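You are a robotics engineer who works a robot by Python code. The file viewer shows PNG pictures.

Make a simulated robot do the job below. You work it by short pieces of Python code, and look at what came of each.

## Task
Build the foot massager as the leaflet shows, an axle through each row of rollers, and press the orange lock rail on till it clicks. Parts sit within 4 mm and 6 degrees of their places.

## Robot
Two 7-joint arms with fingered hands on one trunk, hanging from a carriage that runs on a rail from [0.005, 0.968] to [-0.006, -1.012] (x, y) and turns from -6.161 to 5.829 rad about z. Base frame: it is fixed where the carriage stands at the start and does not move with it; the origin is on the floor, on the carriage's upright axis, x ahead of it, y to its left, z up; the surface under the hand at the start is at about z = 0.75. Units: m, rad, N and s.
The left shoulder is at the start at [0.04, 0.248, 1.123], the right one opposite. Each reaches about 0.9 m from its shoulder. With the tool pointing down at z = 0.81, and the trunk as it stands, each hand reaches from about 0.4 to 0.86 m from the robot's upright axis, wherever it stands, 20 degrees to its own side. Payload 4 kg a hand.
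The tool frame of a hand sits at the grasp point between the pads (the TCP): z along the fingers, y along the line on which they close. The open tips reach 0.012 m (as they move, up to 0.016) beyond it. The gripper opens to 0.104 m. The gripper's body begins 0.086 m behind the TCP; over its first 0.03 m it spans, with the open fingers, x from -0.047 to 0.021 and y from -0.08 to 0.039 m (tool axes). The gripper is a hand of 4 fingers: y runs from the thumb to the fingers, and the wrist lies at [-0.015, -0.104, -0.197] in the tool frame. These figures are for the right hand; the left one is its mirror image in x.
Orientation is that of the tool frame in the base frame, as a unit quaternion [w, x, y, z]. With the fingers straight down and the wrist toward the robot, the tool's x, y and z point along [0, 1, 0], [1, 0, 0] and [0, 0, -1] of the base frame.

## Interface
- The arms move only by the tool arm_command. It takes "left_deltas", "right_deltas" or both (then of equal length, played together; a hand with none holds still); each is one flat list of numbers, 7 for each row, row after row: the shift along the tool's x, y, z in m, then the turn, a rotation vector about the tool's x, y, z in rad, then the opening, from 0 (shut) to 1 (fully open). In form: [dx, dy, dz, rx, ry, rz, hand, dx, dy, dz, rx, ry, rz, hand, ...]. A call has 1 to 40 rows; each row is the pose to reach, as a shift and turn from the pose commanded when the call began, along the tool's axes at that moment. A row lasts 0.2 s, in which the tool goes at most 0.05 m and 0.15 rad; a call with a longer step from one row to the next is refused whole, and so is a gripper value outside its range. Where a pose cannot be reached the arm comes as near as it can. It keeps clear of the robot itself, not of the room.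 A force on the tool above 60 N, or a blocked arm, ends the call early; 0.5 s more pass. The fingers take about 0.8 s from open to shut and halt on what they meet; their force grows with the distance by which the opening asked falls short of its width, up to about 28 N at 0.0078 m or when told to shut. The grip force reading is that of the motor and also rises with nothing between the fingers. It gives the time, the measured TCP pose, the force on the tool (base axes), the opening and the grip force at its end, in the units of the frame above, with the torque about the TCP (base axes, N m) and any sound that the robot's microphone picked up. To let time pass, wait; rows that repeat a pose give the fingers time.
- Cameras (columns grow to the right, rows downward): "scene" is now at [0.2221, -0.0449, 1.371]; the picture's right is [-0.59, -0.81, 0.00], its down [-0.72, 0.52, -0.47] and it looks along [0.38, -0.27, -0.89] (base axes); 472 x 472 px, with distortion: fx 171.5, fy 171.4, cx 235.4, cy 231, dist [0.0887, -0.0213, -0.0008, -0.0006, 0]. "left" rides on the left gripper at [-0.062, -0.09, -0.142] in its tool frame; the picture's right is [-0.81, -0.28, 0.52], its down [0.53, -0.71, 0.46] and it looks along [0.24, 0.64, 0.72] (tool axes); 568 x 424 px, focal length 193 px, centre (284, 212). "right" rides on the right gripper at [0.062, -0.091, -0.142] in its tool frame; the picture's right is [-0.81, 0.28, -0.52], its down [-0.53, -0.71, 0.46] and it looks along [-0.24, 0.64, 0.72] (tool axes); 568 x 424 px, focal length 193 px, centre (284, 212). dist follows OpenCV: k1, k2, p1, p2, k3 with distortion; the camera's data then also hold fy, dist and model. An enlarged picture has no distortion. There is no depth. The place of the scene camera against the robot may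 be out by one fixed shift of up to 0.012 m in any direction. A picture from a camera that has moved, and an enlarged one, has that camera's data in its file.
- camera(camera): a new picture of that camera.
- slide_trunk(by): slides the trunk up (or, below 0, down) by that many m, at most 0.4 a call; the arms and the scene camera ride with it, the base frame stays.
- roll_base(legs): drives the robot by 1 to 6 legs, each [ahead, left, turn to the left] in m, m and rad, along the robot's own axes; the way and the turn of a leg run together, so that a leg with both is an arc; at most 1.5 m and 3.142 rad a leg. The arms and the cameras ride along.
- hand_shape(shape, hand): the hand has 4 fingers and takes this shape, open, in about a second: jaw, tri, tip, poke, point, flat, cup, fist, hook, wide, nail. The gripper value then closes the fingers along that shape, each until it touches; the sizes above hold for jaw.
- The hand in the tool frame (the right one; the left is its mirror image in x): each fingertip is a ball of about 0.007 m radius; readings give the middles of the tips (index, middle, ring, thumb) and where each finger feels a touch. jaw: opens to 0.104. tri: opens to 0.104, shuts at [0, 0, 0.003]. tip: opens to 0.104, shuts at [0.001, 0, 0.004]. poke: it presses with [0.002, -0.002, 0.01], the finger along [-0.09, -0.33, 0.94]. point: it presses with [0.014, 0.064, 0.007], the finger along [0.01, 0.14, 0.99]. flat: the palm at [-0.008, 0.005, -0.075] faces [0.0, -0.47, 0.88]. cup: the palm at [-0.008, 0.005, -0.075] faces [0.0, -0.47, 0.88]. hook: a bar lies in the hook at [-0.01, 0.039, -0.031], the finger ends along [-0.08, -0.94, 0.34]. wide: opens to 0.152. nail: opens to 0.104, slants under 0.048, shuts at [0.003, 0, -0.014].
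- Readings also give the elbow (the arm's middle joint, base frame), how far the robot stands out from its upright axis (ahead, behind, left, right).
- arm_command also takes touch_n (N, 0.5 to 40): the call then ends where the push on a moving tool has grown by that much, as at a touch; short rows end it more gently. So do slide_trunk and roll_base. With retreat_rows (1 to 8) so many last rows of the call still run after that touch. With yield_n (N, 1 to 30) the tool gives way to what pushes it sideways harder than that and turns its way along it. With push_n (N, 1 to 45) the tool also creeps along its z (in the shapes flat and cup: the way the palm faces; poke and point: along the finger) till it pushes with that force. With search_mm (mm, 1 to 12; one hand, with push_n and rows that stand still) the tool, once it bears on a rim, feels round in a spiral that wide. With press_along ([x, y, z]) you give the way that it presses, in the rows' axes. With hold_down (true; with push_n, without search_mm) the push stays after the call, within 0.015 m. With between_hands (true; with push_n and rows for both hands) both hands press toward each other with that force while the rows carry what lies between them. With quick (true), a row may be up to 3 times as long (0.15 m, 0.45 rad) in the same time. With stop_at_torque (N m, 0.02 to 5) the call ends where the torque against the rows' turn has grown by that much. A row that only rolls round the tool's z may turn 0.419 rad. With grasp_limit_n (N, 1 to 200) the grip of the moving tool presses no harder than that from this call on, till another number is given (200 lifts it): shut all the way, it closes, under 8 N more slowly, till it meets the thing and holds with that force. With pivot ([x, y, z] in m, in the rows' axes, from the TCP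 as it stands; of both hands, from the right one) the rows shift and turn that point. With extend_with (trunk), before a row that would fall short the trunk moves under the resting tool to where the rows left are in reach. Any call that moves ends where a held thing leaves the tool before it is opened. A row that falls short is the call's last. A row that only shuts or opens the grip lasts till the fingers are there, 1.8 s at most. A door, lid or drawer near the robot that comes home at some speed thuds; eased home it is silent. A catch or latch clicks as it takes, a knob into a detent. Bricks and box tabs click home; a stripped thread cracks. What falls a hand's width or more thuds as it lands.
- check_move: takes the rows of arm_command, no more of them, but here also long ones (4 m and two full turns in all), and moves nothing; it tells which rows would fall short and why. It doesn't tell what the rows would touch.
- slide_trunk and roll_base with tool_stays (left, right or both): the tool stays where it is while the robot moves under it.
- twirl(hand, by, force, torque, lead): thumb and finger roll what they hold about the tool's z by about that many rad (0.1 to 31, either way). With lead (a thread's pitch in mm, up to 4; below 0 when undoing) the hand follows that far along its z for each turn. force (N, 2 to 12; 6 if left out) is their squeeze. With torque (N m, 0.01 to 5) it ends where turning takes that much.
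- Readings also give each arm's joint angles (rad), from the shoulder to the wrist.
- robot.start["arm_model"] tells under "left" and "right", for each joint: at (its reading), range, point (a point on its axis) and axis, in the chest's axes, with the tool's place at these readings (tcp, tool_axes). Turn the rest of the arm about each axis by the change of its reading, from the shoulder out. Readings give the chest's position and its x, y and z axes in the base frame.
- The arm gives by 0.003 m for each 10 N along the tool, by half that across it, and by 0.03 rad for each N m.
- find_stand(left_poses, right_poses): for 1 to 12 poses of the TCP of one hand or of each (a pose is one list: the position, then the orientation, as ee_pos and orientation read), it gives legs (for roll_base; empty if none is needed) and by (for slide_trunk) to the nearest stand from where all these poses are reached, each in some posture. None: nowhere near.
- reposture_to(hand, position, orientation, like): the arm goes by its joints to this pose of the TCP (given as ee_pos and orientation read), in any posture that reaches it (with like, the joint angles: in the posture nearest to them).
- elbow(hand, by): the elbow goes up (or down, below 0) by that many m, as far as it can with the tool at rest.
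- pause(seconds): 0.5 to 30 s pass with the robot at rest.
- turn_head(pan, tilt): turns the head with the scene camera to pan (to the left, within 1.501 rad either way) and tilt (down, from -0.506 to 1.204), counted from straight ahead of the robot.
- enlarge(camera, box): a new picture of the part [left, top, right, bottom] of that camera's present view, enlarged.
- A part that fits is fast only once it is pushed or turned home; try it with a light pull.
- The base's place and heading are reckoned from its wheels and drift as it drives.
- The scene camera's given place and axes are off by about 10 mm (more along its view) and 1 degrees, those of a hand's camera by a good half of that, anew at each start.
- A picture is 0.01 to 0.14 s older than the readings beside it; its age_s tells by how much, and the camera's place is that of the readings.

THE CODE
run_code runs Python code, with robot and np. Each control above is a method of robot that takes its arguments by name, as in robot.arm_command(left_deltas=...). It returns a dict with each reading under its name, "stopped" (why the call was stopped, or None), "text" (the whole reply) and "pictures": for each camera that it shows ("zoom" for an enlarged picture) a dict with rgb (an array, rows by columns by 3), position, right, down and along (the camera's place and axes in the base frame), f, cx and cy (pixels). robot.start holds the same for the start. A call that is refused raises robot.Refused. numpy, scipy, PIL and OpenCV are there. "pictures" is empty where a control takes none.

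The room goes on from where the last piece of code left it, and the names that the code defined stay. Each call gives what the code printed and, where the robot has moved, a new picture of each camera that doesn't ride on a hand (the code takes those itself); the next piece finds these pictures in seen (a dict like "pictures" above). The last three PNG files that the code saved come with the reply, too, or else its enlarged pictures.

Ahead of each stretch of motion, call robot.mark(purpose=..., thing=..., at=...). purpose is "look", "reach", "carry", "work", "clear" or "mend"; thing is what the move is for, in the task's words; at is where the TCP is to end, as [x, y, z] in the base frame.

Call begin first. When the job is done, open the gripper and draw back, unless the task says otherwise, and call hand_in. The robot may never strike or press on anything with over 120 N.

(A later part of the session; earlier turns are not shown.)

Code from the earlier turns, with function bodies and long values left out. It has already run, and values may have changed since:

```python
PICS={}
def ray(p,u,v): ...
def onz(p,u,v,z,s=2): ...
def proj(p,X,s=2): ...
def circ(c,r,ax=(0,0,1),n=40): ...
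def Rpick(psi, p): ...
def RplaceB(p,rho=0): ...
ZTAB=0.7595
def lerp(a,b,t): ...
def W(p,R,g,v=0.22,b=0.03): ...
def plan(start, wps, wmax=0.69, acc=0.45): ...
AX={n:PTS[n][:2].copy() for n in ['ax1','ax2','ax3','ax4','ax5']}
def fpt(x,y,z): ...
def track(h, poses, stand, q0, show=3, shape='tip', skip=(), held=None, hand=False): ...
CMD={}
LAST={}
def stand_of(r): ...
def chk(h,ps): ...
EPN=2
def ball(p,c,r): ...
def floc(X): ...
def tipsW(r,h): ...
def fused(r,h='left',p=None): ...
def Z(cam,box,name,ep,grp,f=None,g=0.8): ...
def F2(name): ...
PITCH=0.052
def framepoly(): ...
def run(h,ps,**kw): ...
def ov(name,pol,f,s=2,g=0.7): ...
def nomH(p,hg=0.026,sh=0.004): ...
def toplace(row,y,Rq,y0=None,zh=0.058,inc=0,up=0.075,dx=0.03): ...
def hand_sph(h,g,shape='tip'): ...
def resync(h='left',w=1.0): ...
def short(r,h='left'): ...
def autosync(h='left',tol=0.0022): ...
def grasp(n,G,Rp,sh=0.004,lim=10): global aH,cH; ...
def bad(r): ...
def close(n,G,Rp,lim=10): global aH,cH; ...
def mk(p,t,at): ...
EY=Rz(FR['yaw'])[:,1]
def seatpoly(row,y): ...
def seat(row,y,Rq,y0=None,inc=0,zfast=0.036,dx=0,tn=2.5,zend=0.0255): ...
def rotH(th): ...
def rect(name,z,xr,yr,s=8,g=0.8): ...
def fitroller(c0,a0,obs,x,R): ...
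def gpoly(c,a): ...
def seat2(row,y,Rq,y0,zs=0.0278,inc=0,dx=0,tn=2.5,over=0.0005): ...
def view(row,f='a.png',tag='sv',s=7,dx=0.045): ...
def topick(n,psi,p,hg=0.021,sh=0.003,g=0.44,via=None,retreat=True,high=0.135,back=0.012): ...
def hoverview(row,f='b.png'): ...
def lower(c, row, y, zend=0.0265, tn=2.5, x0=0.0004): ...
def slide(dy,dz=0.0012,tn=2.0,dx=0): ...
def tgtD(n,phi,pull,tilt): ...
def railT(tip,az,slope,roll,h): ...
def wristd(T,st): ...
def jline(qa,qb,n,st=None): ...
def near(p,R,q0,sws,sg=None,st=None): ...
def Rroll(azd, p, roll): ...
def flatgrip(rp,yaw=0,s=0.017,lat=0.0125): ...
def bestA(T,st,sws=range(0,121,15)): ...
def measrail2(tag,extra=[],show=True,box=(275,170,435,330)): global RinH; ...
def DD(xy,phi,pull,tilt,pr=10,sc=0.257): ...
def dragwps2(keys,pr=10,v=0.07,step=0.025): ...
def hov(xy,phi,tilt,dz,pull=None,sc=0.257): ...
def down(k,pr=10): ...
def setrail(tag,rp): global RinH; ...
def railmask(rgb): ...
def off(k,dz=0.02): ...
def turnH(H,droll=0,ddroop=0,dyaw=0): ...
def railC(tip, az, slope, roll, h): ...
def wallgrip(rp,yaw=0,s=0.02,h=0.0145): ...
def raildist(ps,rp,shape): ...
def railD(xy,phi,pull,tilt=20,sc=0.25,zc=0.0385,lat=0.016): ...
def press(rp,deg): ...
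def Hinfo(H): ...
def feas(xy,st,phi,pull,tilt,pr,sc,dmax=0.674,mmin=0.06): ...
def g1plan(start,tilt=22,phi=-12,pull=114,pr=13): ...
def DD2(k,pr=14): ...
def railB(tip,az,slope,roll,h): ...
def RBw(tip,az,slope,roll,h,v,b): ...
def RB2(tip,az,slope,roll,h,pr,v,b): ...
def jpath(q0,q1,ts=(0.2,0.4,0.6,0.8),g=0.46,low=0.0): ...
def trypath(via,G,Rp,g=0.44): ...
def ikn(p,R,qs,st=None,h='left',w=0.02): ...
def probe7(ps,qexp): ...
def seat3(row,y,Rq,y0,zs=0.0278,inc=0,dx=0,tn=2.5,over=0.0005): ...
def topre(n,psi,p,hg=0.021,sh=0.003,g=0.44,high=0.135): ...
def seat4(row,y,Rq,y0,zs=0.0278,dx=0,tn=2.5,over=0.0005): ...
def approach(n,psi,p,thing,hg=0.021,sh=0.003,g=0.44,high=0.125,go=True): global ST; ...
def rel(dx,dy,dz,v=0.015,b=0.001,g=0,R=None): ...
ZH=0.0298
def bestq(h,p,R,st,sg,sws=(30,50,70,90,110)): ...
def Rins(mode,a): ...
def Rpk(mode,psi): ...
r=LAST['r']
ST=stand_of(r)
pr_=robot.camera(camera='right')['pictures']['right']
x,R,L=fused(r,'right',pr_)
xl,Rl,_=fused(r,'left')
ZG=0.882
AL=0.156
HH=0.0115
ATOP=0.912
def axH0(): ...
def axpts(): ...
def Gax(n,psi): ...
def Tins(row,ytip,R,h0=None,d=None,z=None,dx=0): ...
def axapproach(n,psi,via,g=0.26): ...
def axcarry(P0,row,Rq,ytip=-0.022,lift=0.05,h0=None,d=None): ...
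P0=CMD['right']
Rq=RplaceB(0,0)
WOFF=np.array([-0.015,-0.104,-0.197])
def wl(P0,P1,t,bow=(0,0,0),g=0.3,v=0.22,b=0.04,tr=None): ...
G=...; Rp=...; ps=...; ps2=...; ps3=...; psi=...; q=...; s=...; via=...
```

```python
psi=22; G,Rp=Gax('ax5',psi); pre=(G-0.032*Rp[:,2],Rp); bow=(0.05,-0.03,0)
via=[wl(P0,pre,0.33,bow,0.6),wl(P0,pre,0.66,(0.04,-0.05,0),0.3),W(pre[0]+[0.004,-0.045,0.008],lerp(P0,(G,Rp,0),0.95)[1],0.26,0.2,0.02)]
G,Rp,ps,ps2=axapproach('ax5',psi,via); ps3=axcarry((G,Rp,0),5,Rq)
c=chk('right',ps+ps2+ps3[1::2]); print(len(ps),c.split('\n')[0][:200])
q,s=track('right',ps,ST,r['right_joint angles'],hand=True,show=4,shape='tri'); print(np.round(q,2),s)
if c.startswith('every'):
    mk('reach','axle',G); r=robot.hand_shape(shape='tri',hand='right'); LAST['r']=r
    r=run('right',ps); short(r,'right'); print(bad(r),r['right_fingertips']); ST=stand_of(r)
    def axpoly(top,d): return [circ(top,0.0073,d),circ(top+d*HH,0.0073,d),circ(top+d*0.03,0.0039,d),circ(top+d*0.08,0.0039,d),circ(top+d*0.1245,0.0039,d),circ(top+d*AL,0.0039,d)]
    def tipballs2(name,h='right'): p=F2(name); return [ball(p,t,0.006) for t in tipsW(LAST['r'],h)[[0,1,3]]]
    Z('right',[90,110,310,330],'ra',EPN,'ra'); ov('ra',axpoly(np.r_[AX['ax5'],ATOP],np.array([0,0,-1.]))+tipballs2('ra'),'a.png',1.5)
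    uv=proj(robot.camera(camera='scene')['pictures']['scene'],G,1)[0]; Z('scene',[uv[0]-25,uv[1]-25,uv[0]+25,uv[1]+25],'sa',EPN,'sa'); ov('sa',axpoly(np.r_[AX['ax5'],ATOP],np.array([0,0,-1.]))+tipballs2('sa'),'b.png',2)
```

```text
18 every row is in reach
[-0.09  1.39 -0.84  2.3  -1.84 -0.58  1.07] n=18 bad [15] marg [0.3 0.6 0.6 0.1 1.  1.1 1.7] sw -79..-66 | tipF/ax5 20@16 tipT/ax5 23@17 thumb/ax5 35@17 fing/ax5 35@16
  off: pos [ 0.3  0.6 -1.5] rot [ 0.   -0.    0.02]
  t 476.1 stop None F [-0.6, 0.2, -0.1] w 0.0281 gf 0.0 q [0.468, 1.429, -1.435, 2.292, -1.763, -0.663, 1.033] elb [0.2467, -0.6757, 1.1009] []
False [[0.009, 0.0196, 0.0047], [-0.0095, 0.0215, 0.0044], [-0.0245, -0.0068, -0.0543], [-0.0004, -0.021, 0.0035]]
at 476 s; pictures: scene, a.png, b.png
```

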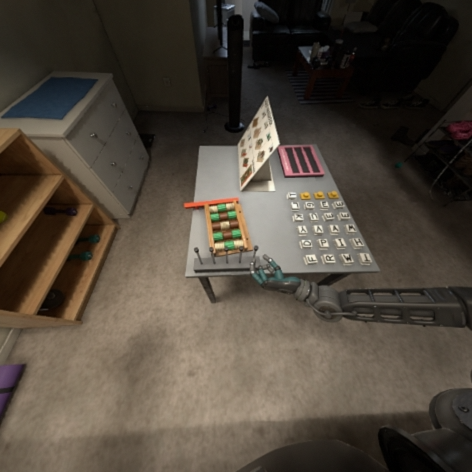

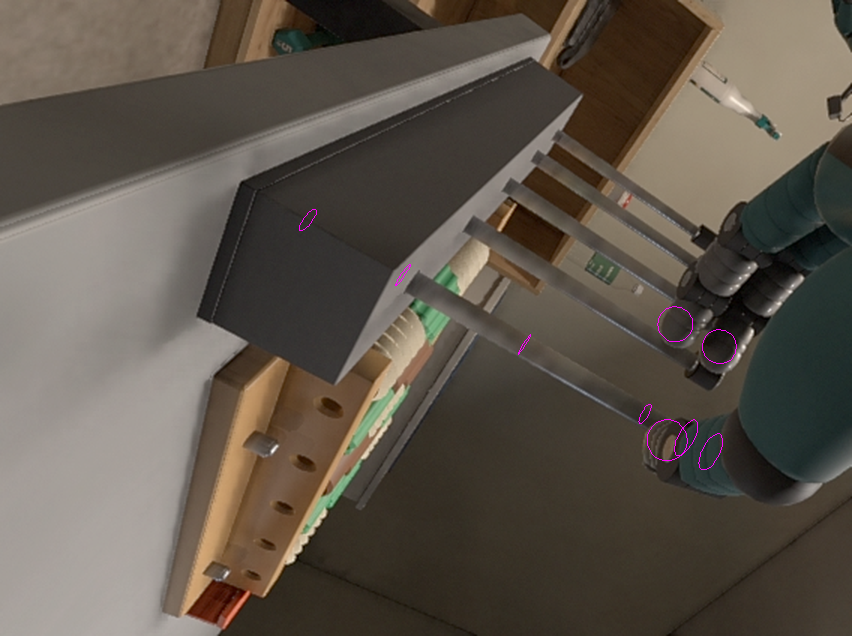

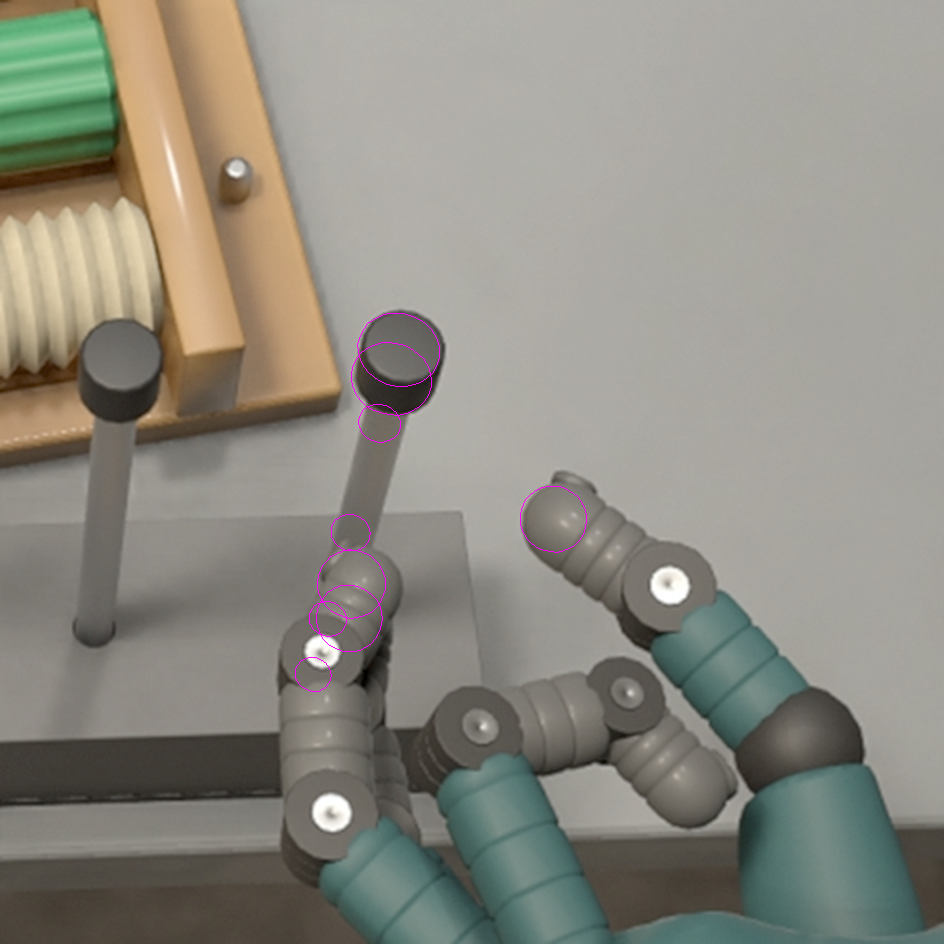

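```python
def onwall(name,u,v,s,y=-0.013):
    p=F2(name); d=p['right']*((u/s-p['cx'])/p['f'])+p['down']*((v/s-p['cy'])/p['f'])+p['along']; t=((fpt(0,y,0)-p['position'])@EY)/(d@EY); return floc(p['position']+t*d)
Z('right',[150,235,200,315],'rh',EPN,'ra','c.png')
print([np.round(onwall('ra',u,v,1.5),4).tolist() for u,v in ((330,406),(303,463),(283,508),(265,544),(252,575))])
x=fused(r,'right',robot.camera(camera='right')['pictures']['right'])[0]; d=(CMD['right'][0]-x)*0.8; print(d)
ps2=plan(CMD['right'],[W(G+d,Rp,0.26,0.06)]); r=run('right',ps2); x=fused(r,'right',robot.camera(camera='right')['pictures']['right'])[0]; print('left over (tool)',np.round(Rp.T@(x-G)*1000,1))
if np.linalg.norm(x-G)<0.002 and not bad(r):
    r=run('right',[(CMD['right'][0],Rp,0.0)],grasp_limit_n=18); short(r,'right'); print(r['right_fingertips'])
Z('right',[90,110,310,330],'ra2',EPN,'ra2'); ov('ra2',axpoly(np.r_[AX['ax5'],ATOP],np.array([0,0,-1.]))+tipballs2('ra2'),'a.png',1.5)
Z('scene',[uv[0]-25,uv[1]-25,uv[0]+25,uv[1]+25],'sa',EPN,'sa'); ov('sa',axpoly(np.r_[AX['ax5'],ATOP],np.array([0,0,-1.]))+tipballs2('sa'),'b.png',2)
```

```text
[[-0.1018, -0.013, 0.0309], [-0.0478, -0.013, 0.0305], [0.005, -0.013, 0.0306], [0.0574, -0.013, 0.0297], [0.11, -0.013, 0.0302]]
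[-0.0004 -0.0003  0.0011]
  off: pos [ 1.  -0.2  0.6] rot [ 0.   -0.    0.02]
left over (tool) [-1.6 -0.6  0.5]
  off: pos [5.2 1.  0.1] rot [ 0.11 -0.14 -0.06]
  t 479.1 stop None F [7.6, 2.4, 0.4] w 0.001 gf 17.9 q [0.513, 1.377, -1.389, 2.231, -1.731, -0.597, 1.065] elb [0.2534, -0.6678, 1.0919] ['right_touch: [[0.0075, 0.0035, -0.0045], [-0.0069, 0.0003, -0.0023], -, [0.0003, -0.0034, -0.003]]']
[[0.0078, 0.0042, 0.003], [-0.0071, 0.0027, 0.0023], [-0.0251, -0.008, -0.061], [0.0016, -0.0067, 0.0009]]
at 479 s; pictures: scene, c.png, a.png, b.png
```

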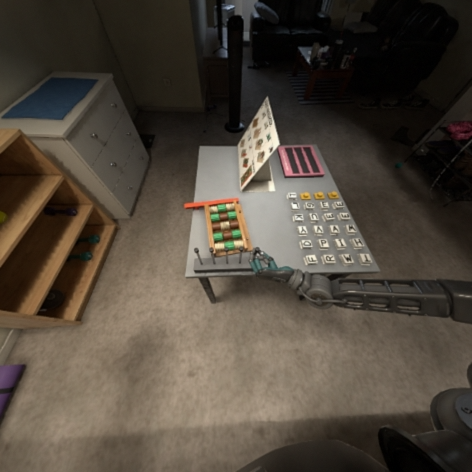

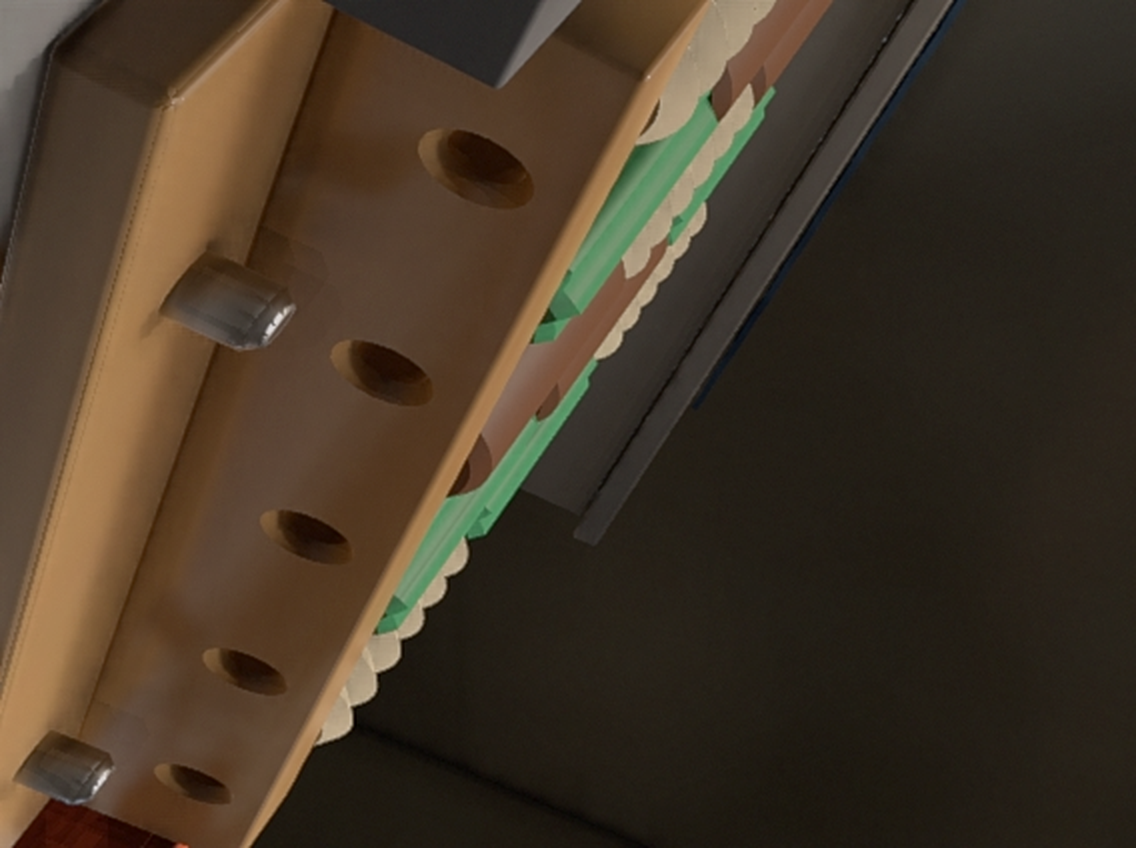

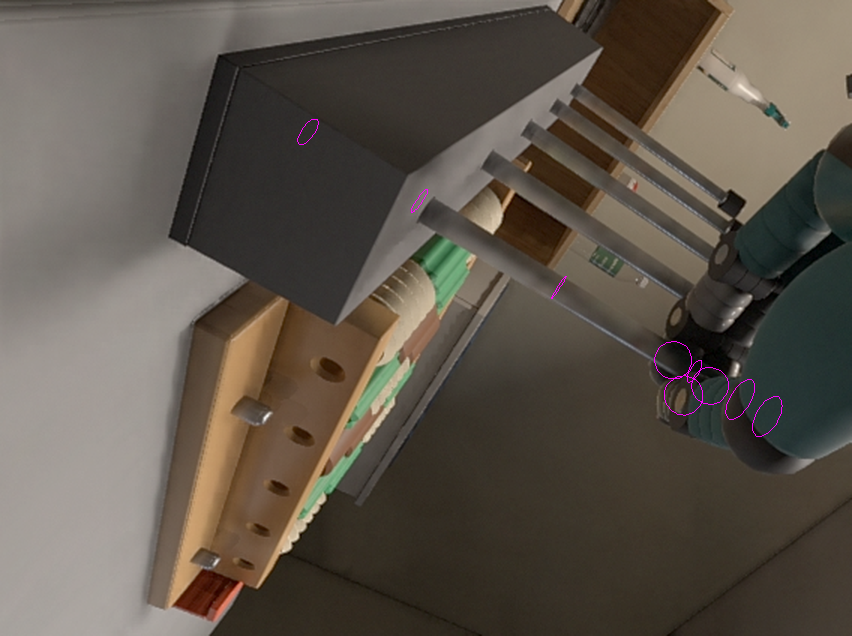

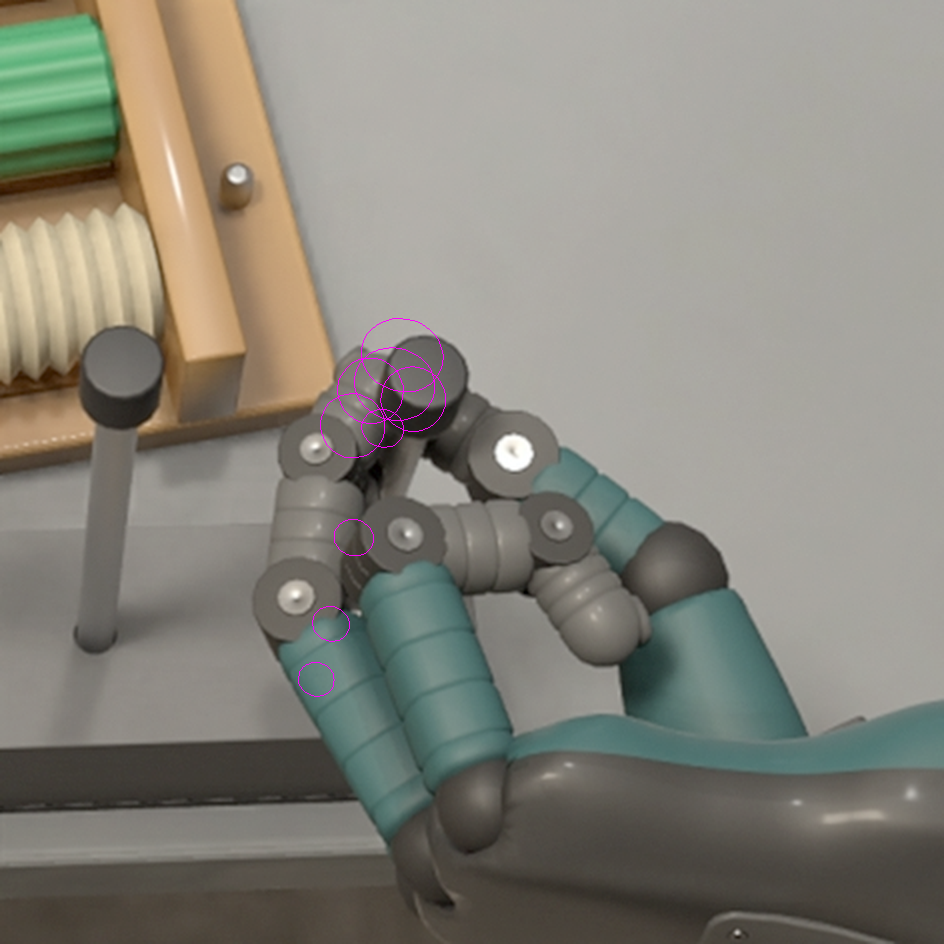

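```python
mk('mend','axle, gripped anew',G-0.002*Rp[:,2])
P0=CMD['right']; r=run('right',[(P0[0],Rp,0.13),(P0[0]-0.0018*Rp[:,2],Rp,0.15)]); short(r,'right'); print(r['right_fingertips'])
x=fused(r,'right',robot.camera(camera='right')['pictures']['right'])[0]; print('tcp vs G (tool)',np.round(Rp.T@(x-G)*1000,1))
Z('right',[200,200,310,310],'ra2',EPN,'ra2'); ov('ra2',axpoly(np.r_[AX['ax5'],ATOP],np.array([0,0,-1.]))+tipballs2('ra2'),'a.png',1.5,g=0.55)
Z('scene',[uv[0]-14,uv[1]-14,uv[0]+14,uv[1]+14],'sa',EPN,'sa'); ov('sa',axpoly(np.r_[AX['ax5'],ATOP],np.array([0,0,-1.]))+tipballs2('sa'),'b.png',2)
```

```text
off: pos [ 0.4  0.1 -0.3] rot [ 0.   -0.    0.02]
  t 481.0 stop None F [0.5, 0.5, -0.3] w 0.0162 gf 0.0 q [0.503, 1.386, -1.395, 2.241, -1.737, -0.607, 1.061] elb [0.2532, -0.6707, 1.0912] []
[[0.0078, 0.0138, 0.0045], [-0.0106, 0.0144, 0.0044], [-0.0255, -0.0068, -0.0564], [0.0005, -0.0146, 0.0033]]
tcp vs G (tool) [-0.8 -0.3 -2.2]
at 481 s; pictures: scene, a.png, b.png
```

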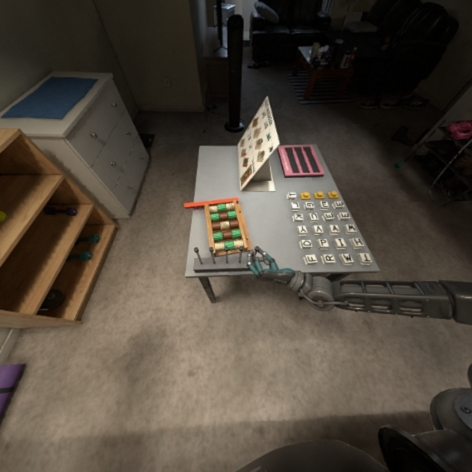

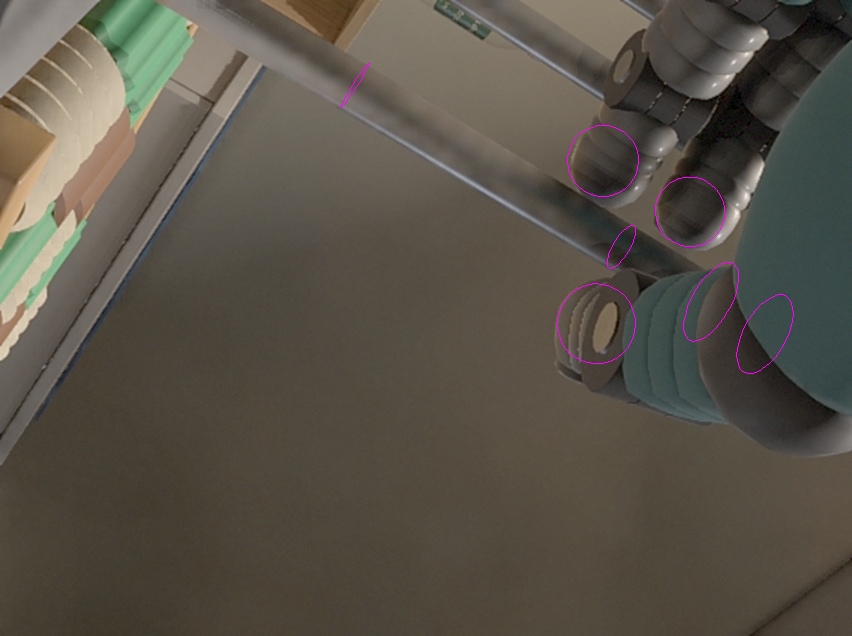

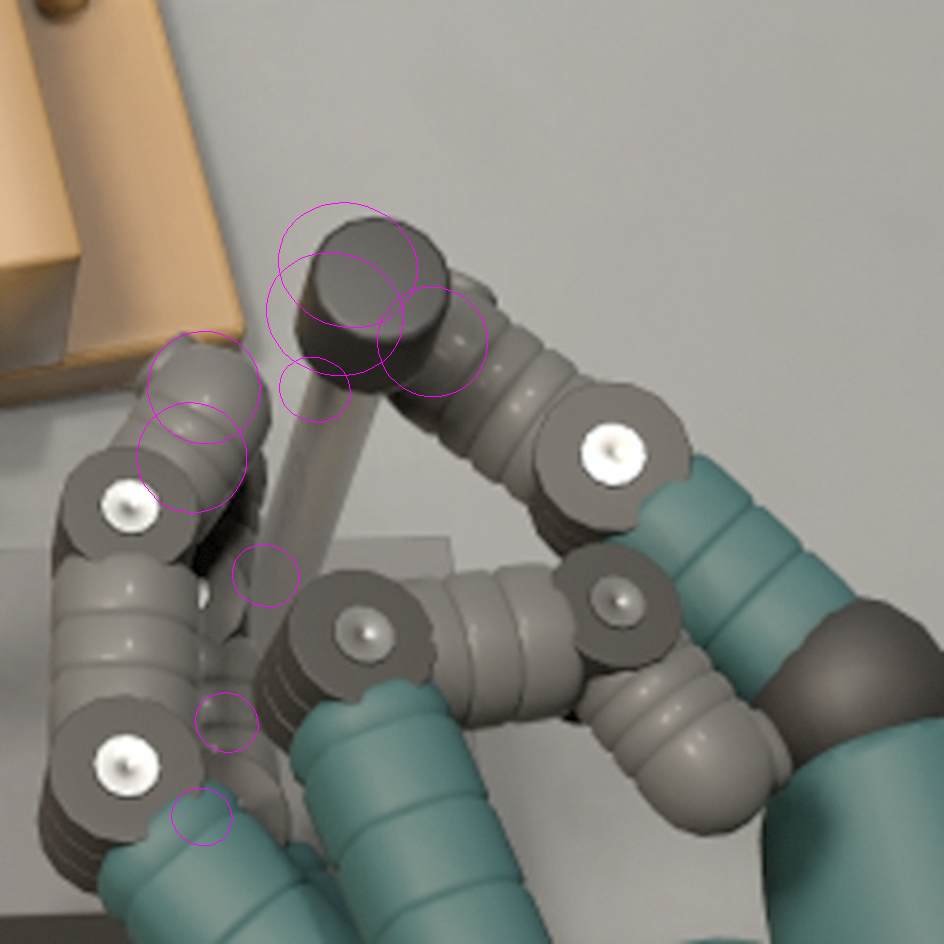

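```python
top=onz(F2('sa'),380,281,ATOP,2); print(top[:2]-AX['ax5'])
x,R,_=fused(LAST['r'],'right',robot.camera(camera='right')['pictures']['right'])
sh=np.r_[AX['ax5']+0.79*(top[:2]-AX['ax5']),ZG]; s_t=R.T@(sh-x); print('shaft in tool',np.round(s_t*1000,1))
mv=R@np.array([0,s_t[1]+0.0002,s_t[2]-0.0037]); P0=CMD['right']
r=run('right',[(P0[0]+mv,Rp,0.14)]); r=run('right',[(P0[0]+mv,Rp,0.0)],grasp_limit_n=6); short(r,'right'); print(r['right_fingertips'])
Z('right',[200,200,310,310],'ra2',EPN,'ra2'); ov('ra2',axpoly(np.r_[AX['ax5'],ATOP],np.array([0,0,-1.]))+tipballs2('ra2'),'a.png',1.5,g=0.55)
Z('scene',[uv[0]-14,uv[1]-14,uv[0]+14,uv[1]+14],'sa',EPN,'sa'); ov('sa',axpoly(np.r_[AX['ax5'],ATOP],np.array([0,0,-1.]))+tipballs2('sa'),'b.png',2)
```

```text
[-0.002  -0.0031]
shaft in tool [ 0.8 -1.4  1.9]
  off: pos [ 0.1 -0.2  0.8] rot [-0.02  0.08  0.  ]
  off: pos [0.3 0.3 0.4] rot [ 0.   -0.    0.02]
  t 483.0 stop None F [0.0, 1.3, 0.2] w 0.0046 gf 6.5 q [0.501, 1.393, -1.395, 2.246, -1.742, -0.609, 1.066] elb [0.252, -0.6721, 1.092] ['right_touch: [[0.0087, 0.0044, 0.0032], [-0.0078, 0.0021, 0.0033], -, [0.0003, -0.0038, 0.0034]]']
[[0.0095, 0.0092, 0.0038], [-0.0081, 0.0085, 0.0037], [-0.0253, -0.0081, -0.0598], [-0.0003, -0.0104, 0.003]]
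at 483 s; pictures: scene, a.png, b.png
```

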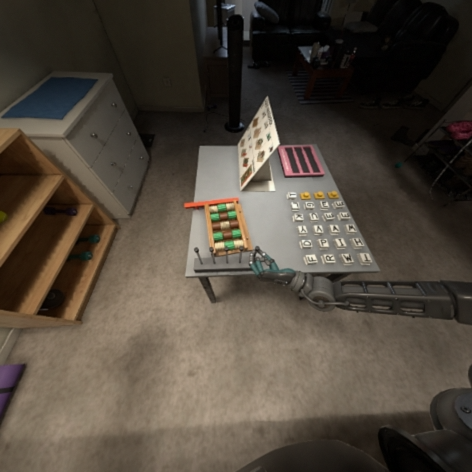

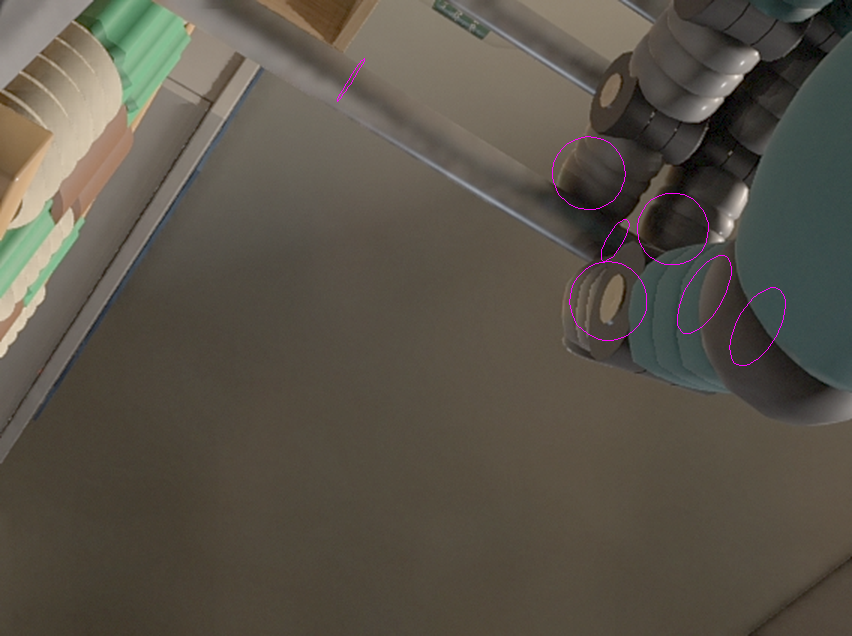

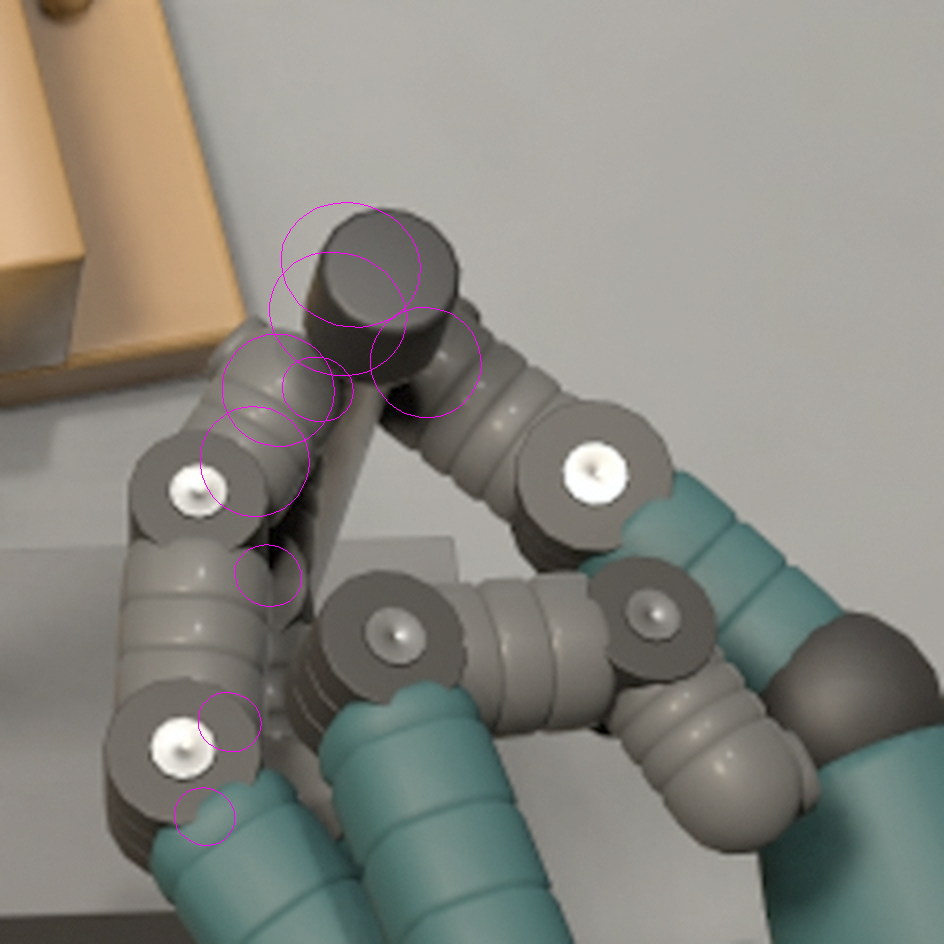

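```python
def axline(name,pts,s):
    # plane through the camera and the shaft's image line, in the tool frame
    p=F2(name); ds=[ray(p,u/s,v/s)[1] for u,v in pts]; n=np.cross(ds[0],ds[-1]); return p['position'],n/np.linalg.norm(n)
P0=CMD['right']; mk('carry','axle, into row 5',Tins(5,0.09,Rq))
r=run('right',plan(P0,[W(P0[0]+[0.0005,0.001,0.024],Rp,0,0.05)])); short(r,'right'); print(r['right_fingertips'])
Z('right',[130,150,310,310],'ra3',EPN,'ra3'); x,R,_=fused(r,'right'); x=PICS['ra3']['p']['position']-R@np.array([0.0625,-0.0905,-0.142])
h0=np.array([-0.0292,-0.0005,0.0034]); d0=np.array([1.,0,0])
ov('ra3',axpoly(x+R@h0,R@d0)+tipballs2('ra3'),'a.png',1.8,g=0.55)
Z('scene',[uv[0]-12,uv[1]-20,uv[0]+16,uv[1]+8],'sa',EPN,'sa'); ov('sa',axpoly(x+R@h0,R@d0)+tipballs2('sa'),'b.png',2)
```

```text
off: pos [0.2 0.7 0.3] rot [-0.02  0.08  0.  ]
  t 484.1 stop None F [-0.3, 0.2, -0.1] w 0.0036 gf 6.1 q [0.518, 1.435, -1.365, 2.307, -1.679, -0.578, 1.037] elb [0.2497, -0.6784, 1.1074] ['right_touch: [[0.0092, 0.0027, 0.0038], [-0.0082, 0.003, 0.0028], -, [-0.0005, -0.0049, 0.0038]]']
[[0.0095, 0.0092, 0.0038], [-0.0085, 0.0081, 0.0033], [-0.025, -0.0046, -0.0645], [-0.0003, -0.0104, 0.003]]
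at 484 s; pictures: scene, a.png, b.png
```

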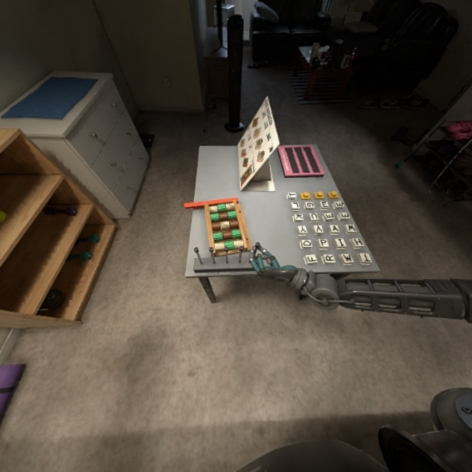

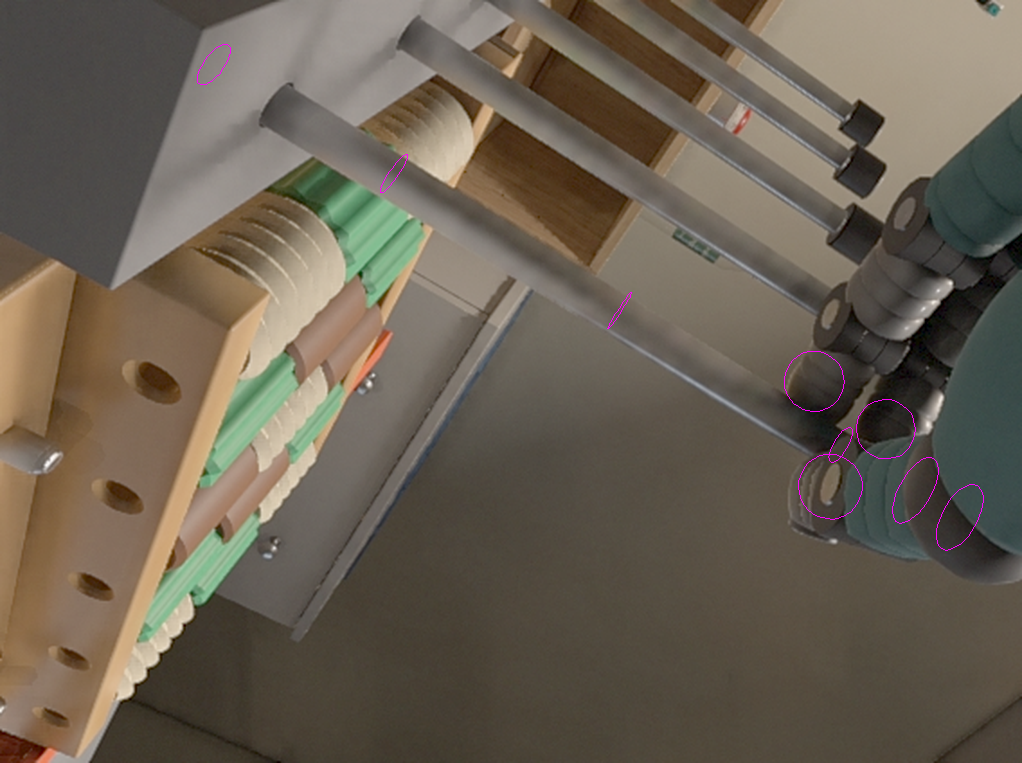

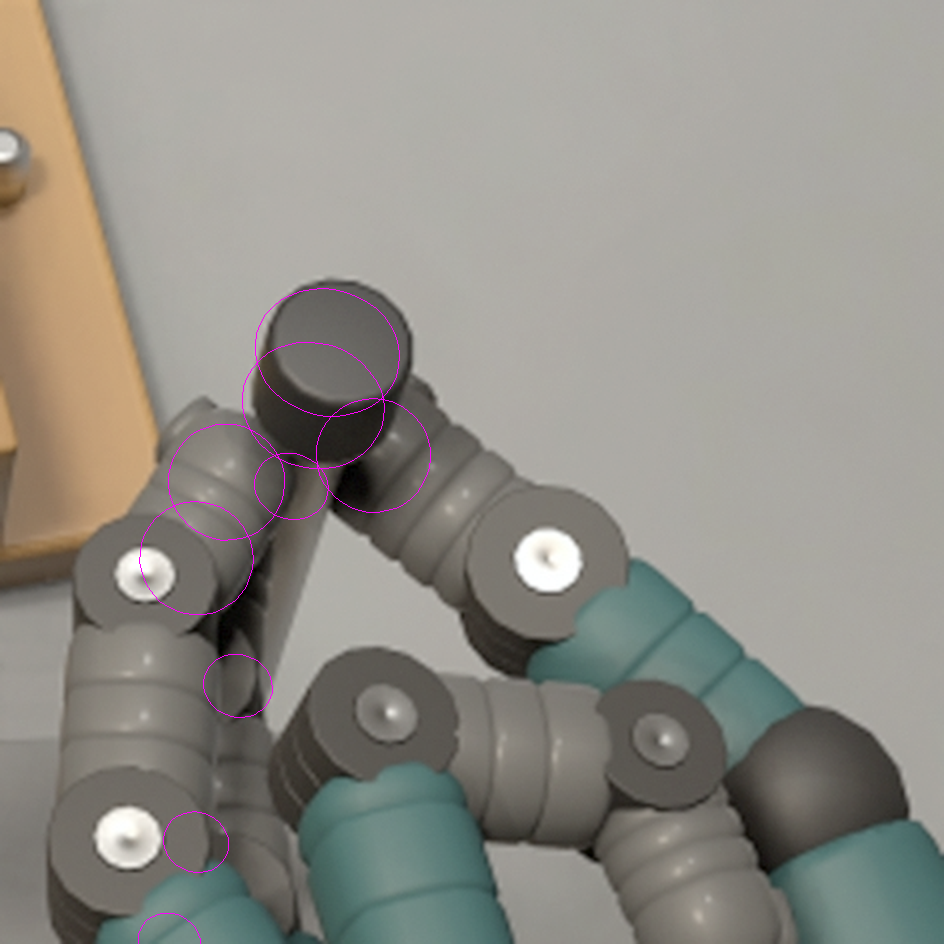

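```python
def axcarry(P0,row,Rq,ytip=-0.026,lift=0.05,z=0.034):
    T=Tins(row,ytip,Rq,h0,d0,z=z); a=P0[0]+[0,0,lift]; b=0.55*a+0.45*T+[0.02,0,0]; b[2]=ZTAB+0.19
    wp=[W(a,P0[1],0,0.09,0.008),W(b,lerp(P0,(T,Rq,0),0.55)[1],0,0.22,0.05),W(T-EY*0.012+[0,0,0.04],Rq,0,0.2,0.025),W(T,Rq,0,0.09)]
    return plan(P0,wp)
ps3=axcarry(CMD['right'],5,Rq,lift=0.028); c=chk('right',ps3); print(len(ps3),c.split('\n')[0]); assert c.startswith('every')
r=run('right',ps3); short(r,'right'); print(bad(r),r['right_fingertips']); ST=stand_of(r)
def holepoly(): return [circ(fpt((k-3)*PITCH,-0.013,ZH),rr,EY) for k in range(1,6) for rr in (0.0058,)]
def axviews(row,tag):
    x,R,_=fused(LAST['r'],'right'); Z('right',[110,130,310,310],'r'+tag,EPN,'r'+tag); x=PICS['r'+tag]['p']['position']-R@np.array([0.0625,-0.0905,-0.142])
    ov('r'+tag,axpoly(x+R@h0,R@d0)+holepoly()+framepoly(),'a.png',1.8,g=0.7)
    uv=proj(robot.camera(camera='scene')['pictures']['scene'],fpt((row-3)*PITCH,-0.07,0.03),1)[0]
    Z('scene',[uv[0]-26,uv[1]-26,uv[0]+26,uv[1]+26],'s'+tag,EPN,'s'+tag); ov('s'+tag,axpoly(x+R@h0,R@d0)+framepoly(),'b.png',2,g=0.7); return x,R
x,R=axviews(5,'i5')
```

```text
21 every row is in reach
  off: pos [ 2.2 -8.4 24.3] rot [ 0.02 -0.32  0.38]
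  t 488.6 stop stopped in row 21 (right hand): the held thing left the tool; the commanded pose is now the measured one F [-0.5, -0.7, 0.7] w 0.0 gf 6.0 q [1.042, 0.747, -1.08, 1.091, 0.866, -0.909, 0.543] elb [0.3899, -0.5067, 1.0477] []
True [[0.0092, 0.0056, 0.0049], [-0.0089, 0.0035, 0.0041], [-0.0248, -0.0064, -0.0562], [0.0, -0.0057, 0.0035]]
at 489 s; pictures: scene, a.png, b.png
```

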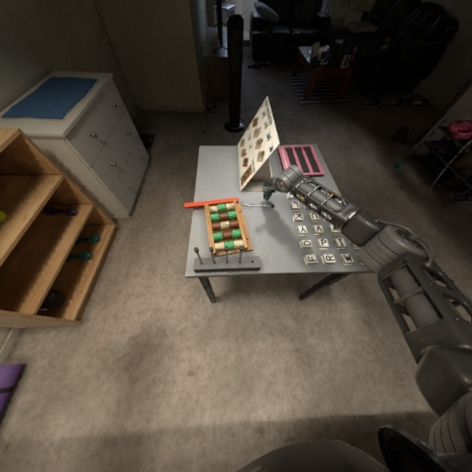

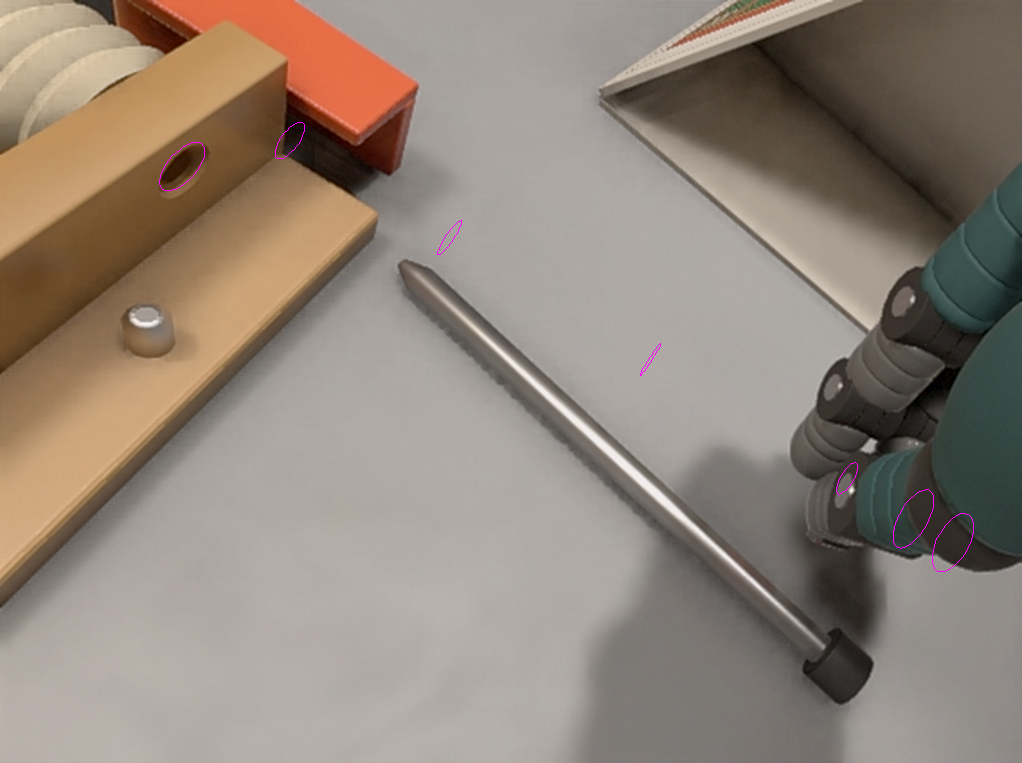

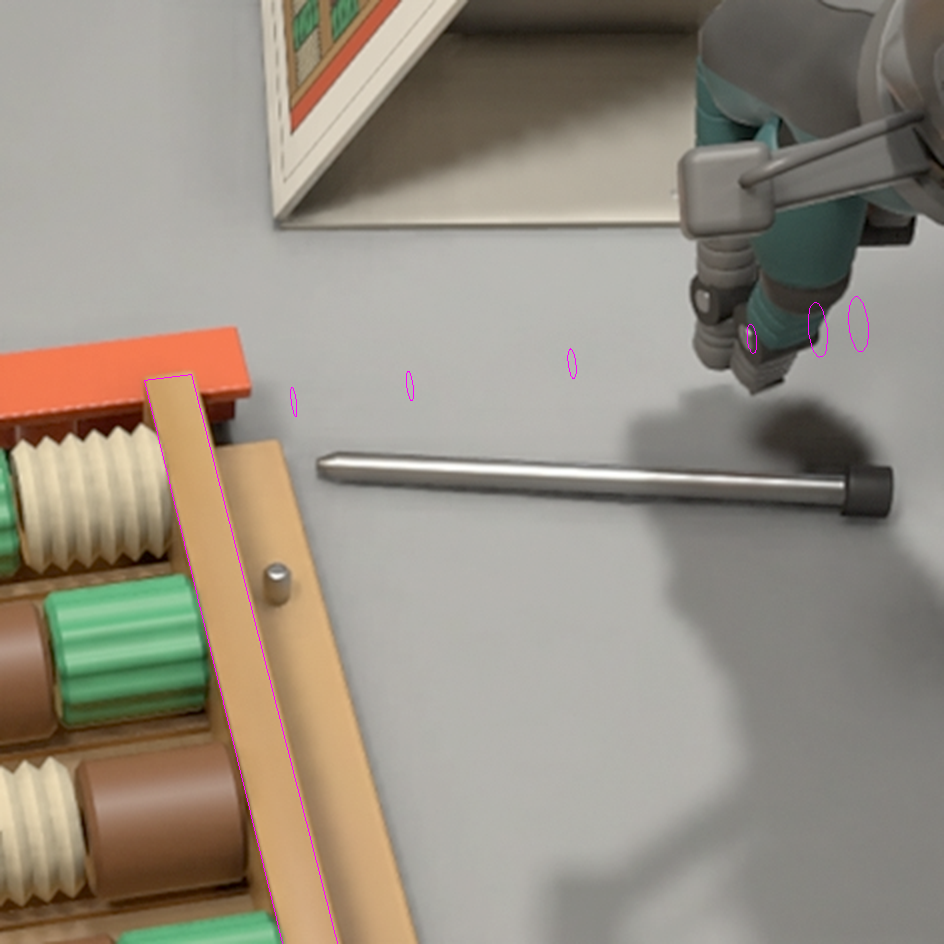

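```python
def tri2(obs):
    A=np.zeros((3,3));b=np.zeros(3)
    for n,u,v,s in obs:
        o,d=ray(F2(n),u/s,v/s); d=d/np.linalg.norm(d); M=np.eye(3)-np.outer(d,d); A+=M;b+=M@o
    return np.linalg.solve(A,b)
x,R=axviews(5,'j5')
tipS=onz(F2('sj5'),317,466,ZTAB+0.0037,2); hdS=onz(F2('sj5'),891,492,ZTAB+0.0075,2); tipR=onz(F2('rj5'),402,266,ZTAB+0.0037,1.8); hdR=onz(F2('rj5'),857,685,ZTAB+0.0075,1.8)
print(tipS,tipR,hdS,hdR,np.linalg.norm(tipS-hdS),np.linalg.norm(tipR-hdR))
print('head inner',np.linalg.norm(onz(F2('sj5'),847,490,ZTAB+0.0075,2)-hdS),'tri tip',tri2([('sj5',317,466,2),('rj5',402,266,1.8)]))
print('hole',onwall('rj5',184,170,1.8), LAST['r']['text'][-400:])
```

```text
[ 0.8094 -0.199   0.7552] [ 0.8087 -0.2003  0.7552] [ 0.7917 -0.3594  0.759 ] [ 0.7903 -0.3585  0.759 ] 0.16139468382039213 0.15927539613692834
head inner 0.012359197560302546 tri tip [ 0.8102 -0.1994  0.7536]
hole [ 0.1042 -0.013   0.0284] trunk travel left (down, up): [-0.368, 0.395]
robot x, y, heading: [0.0014, -0.1629, 0.308]
stands out: [0.765, 0.094, 0.622, 0.526]
chest position: [0.0004, -0.1628, 1.1658]
chest axes: [[0.9533, 0.302, 0.0002], [-0.302, 0.9533, -0.0009], [-0.0005, 0.0008, 1.0]]
head pan, tilt: [-0.356, 1.002]
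stopped in row 21 (right hand): the held thing left the tool; the commanded pose is now the measured one
at 492 s; pictures: a.png, b.png
```

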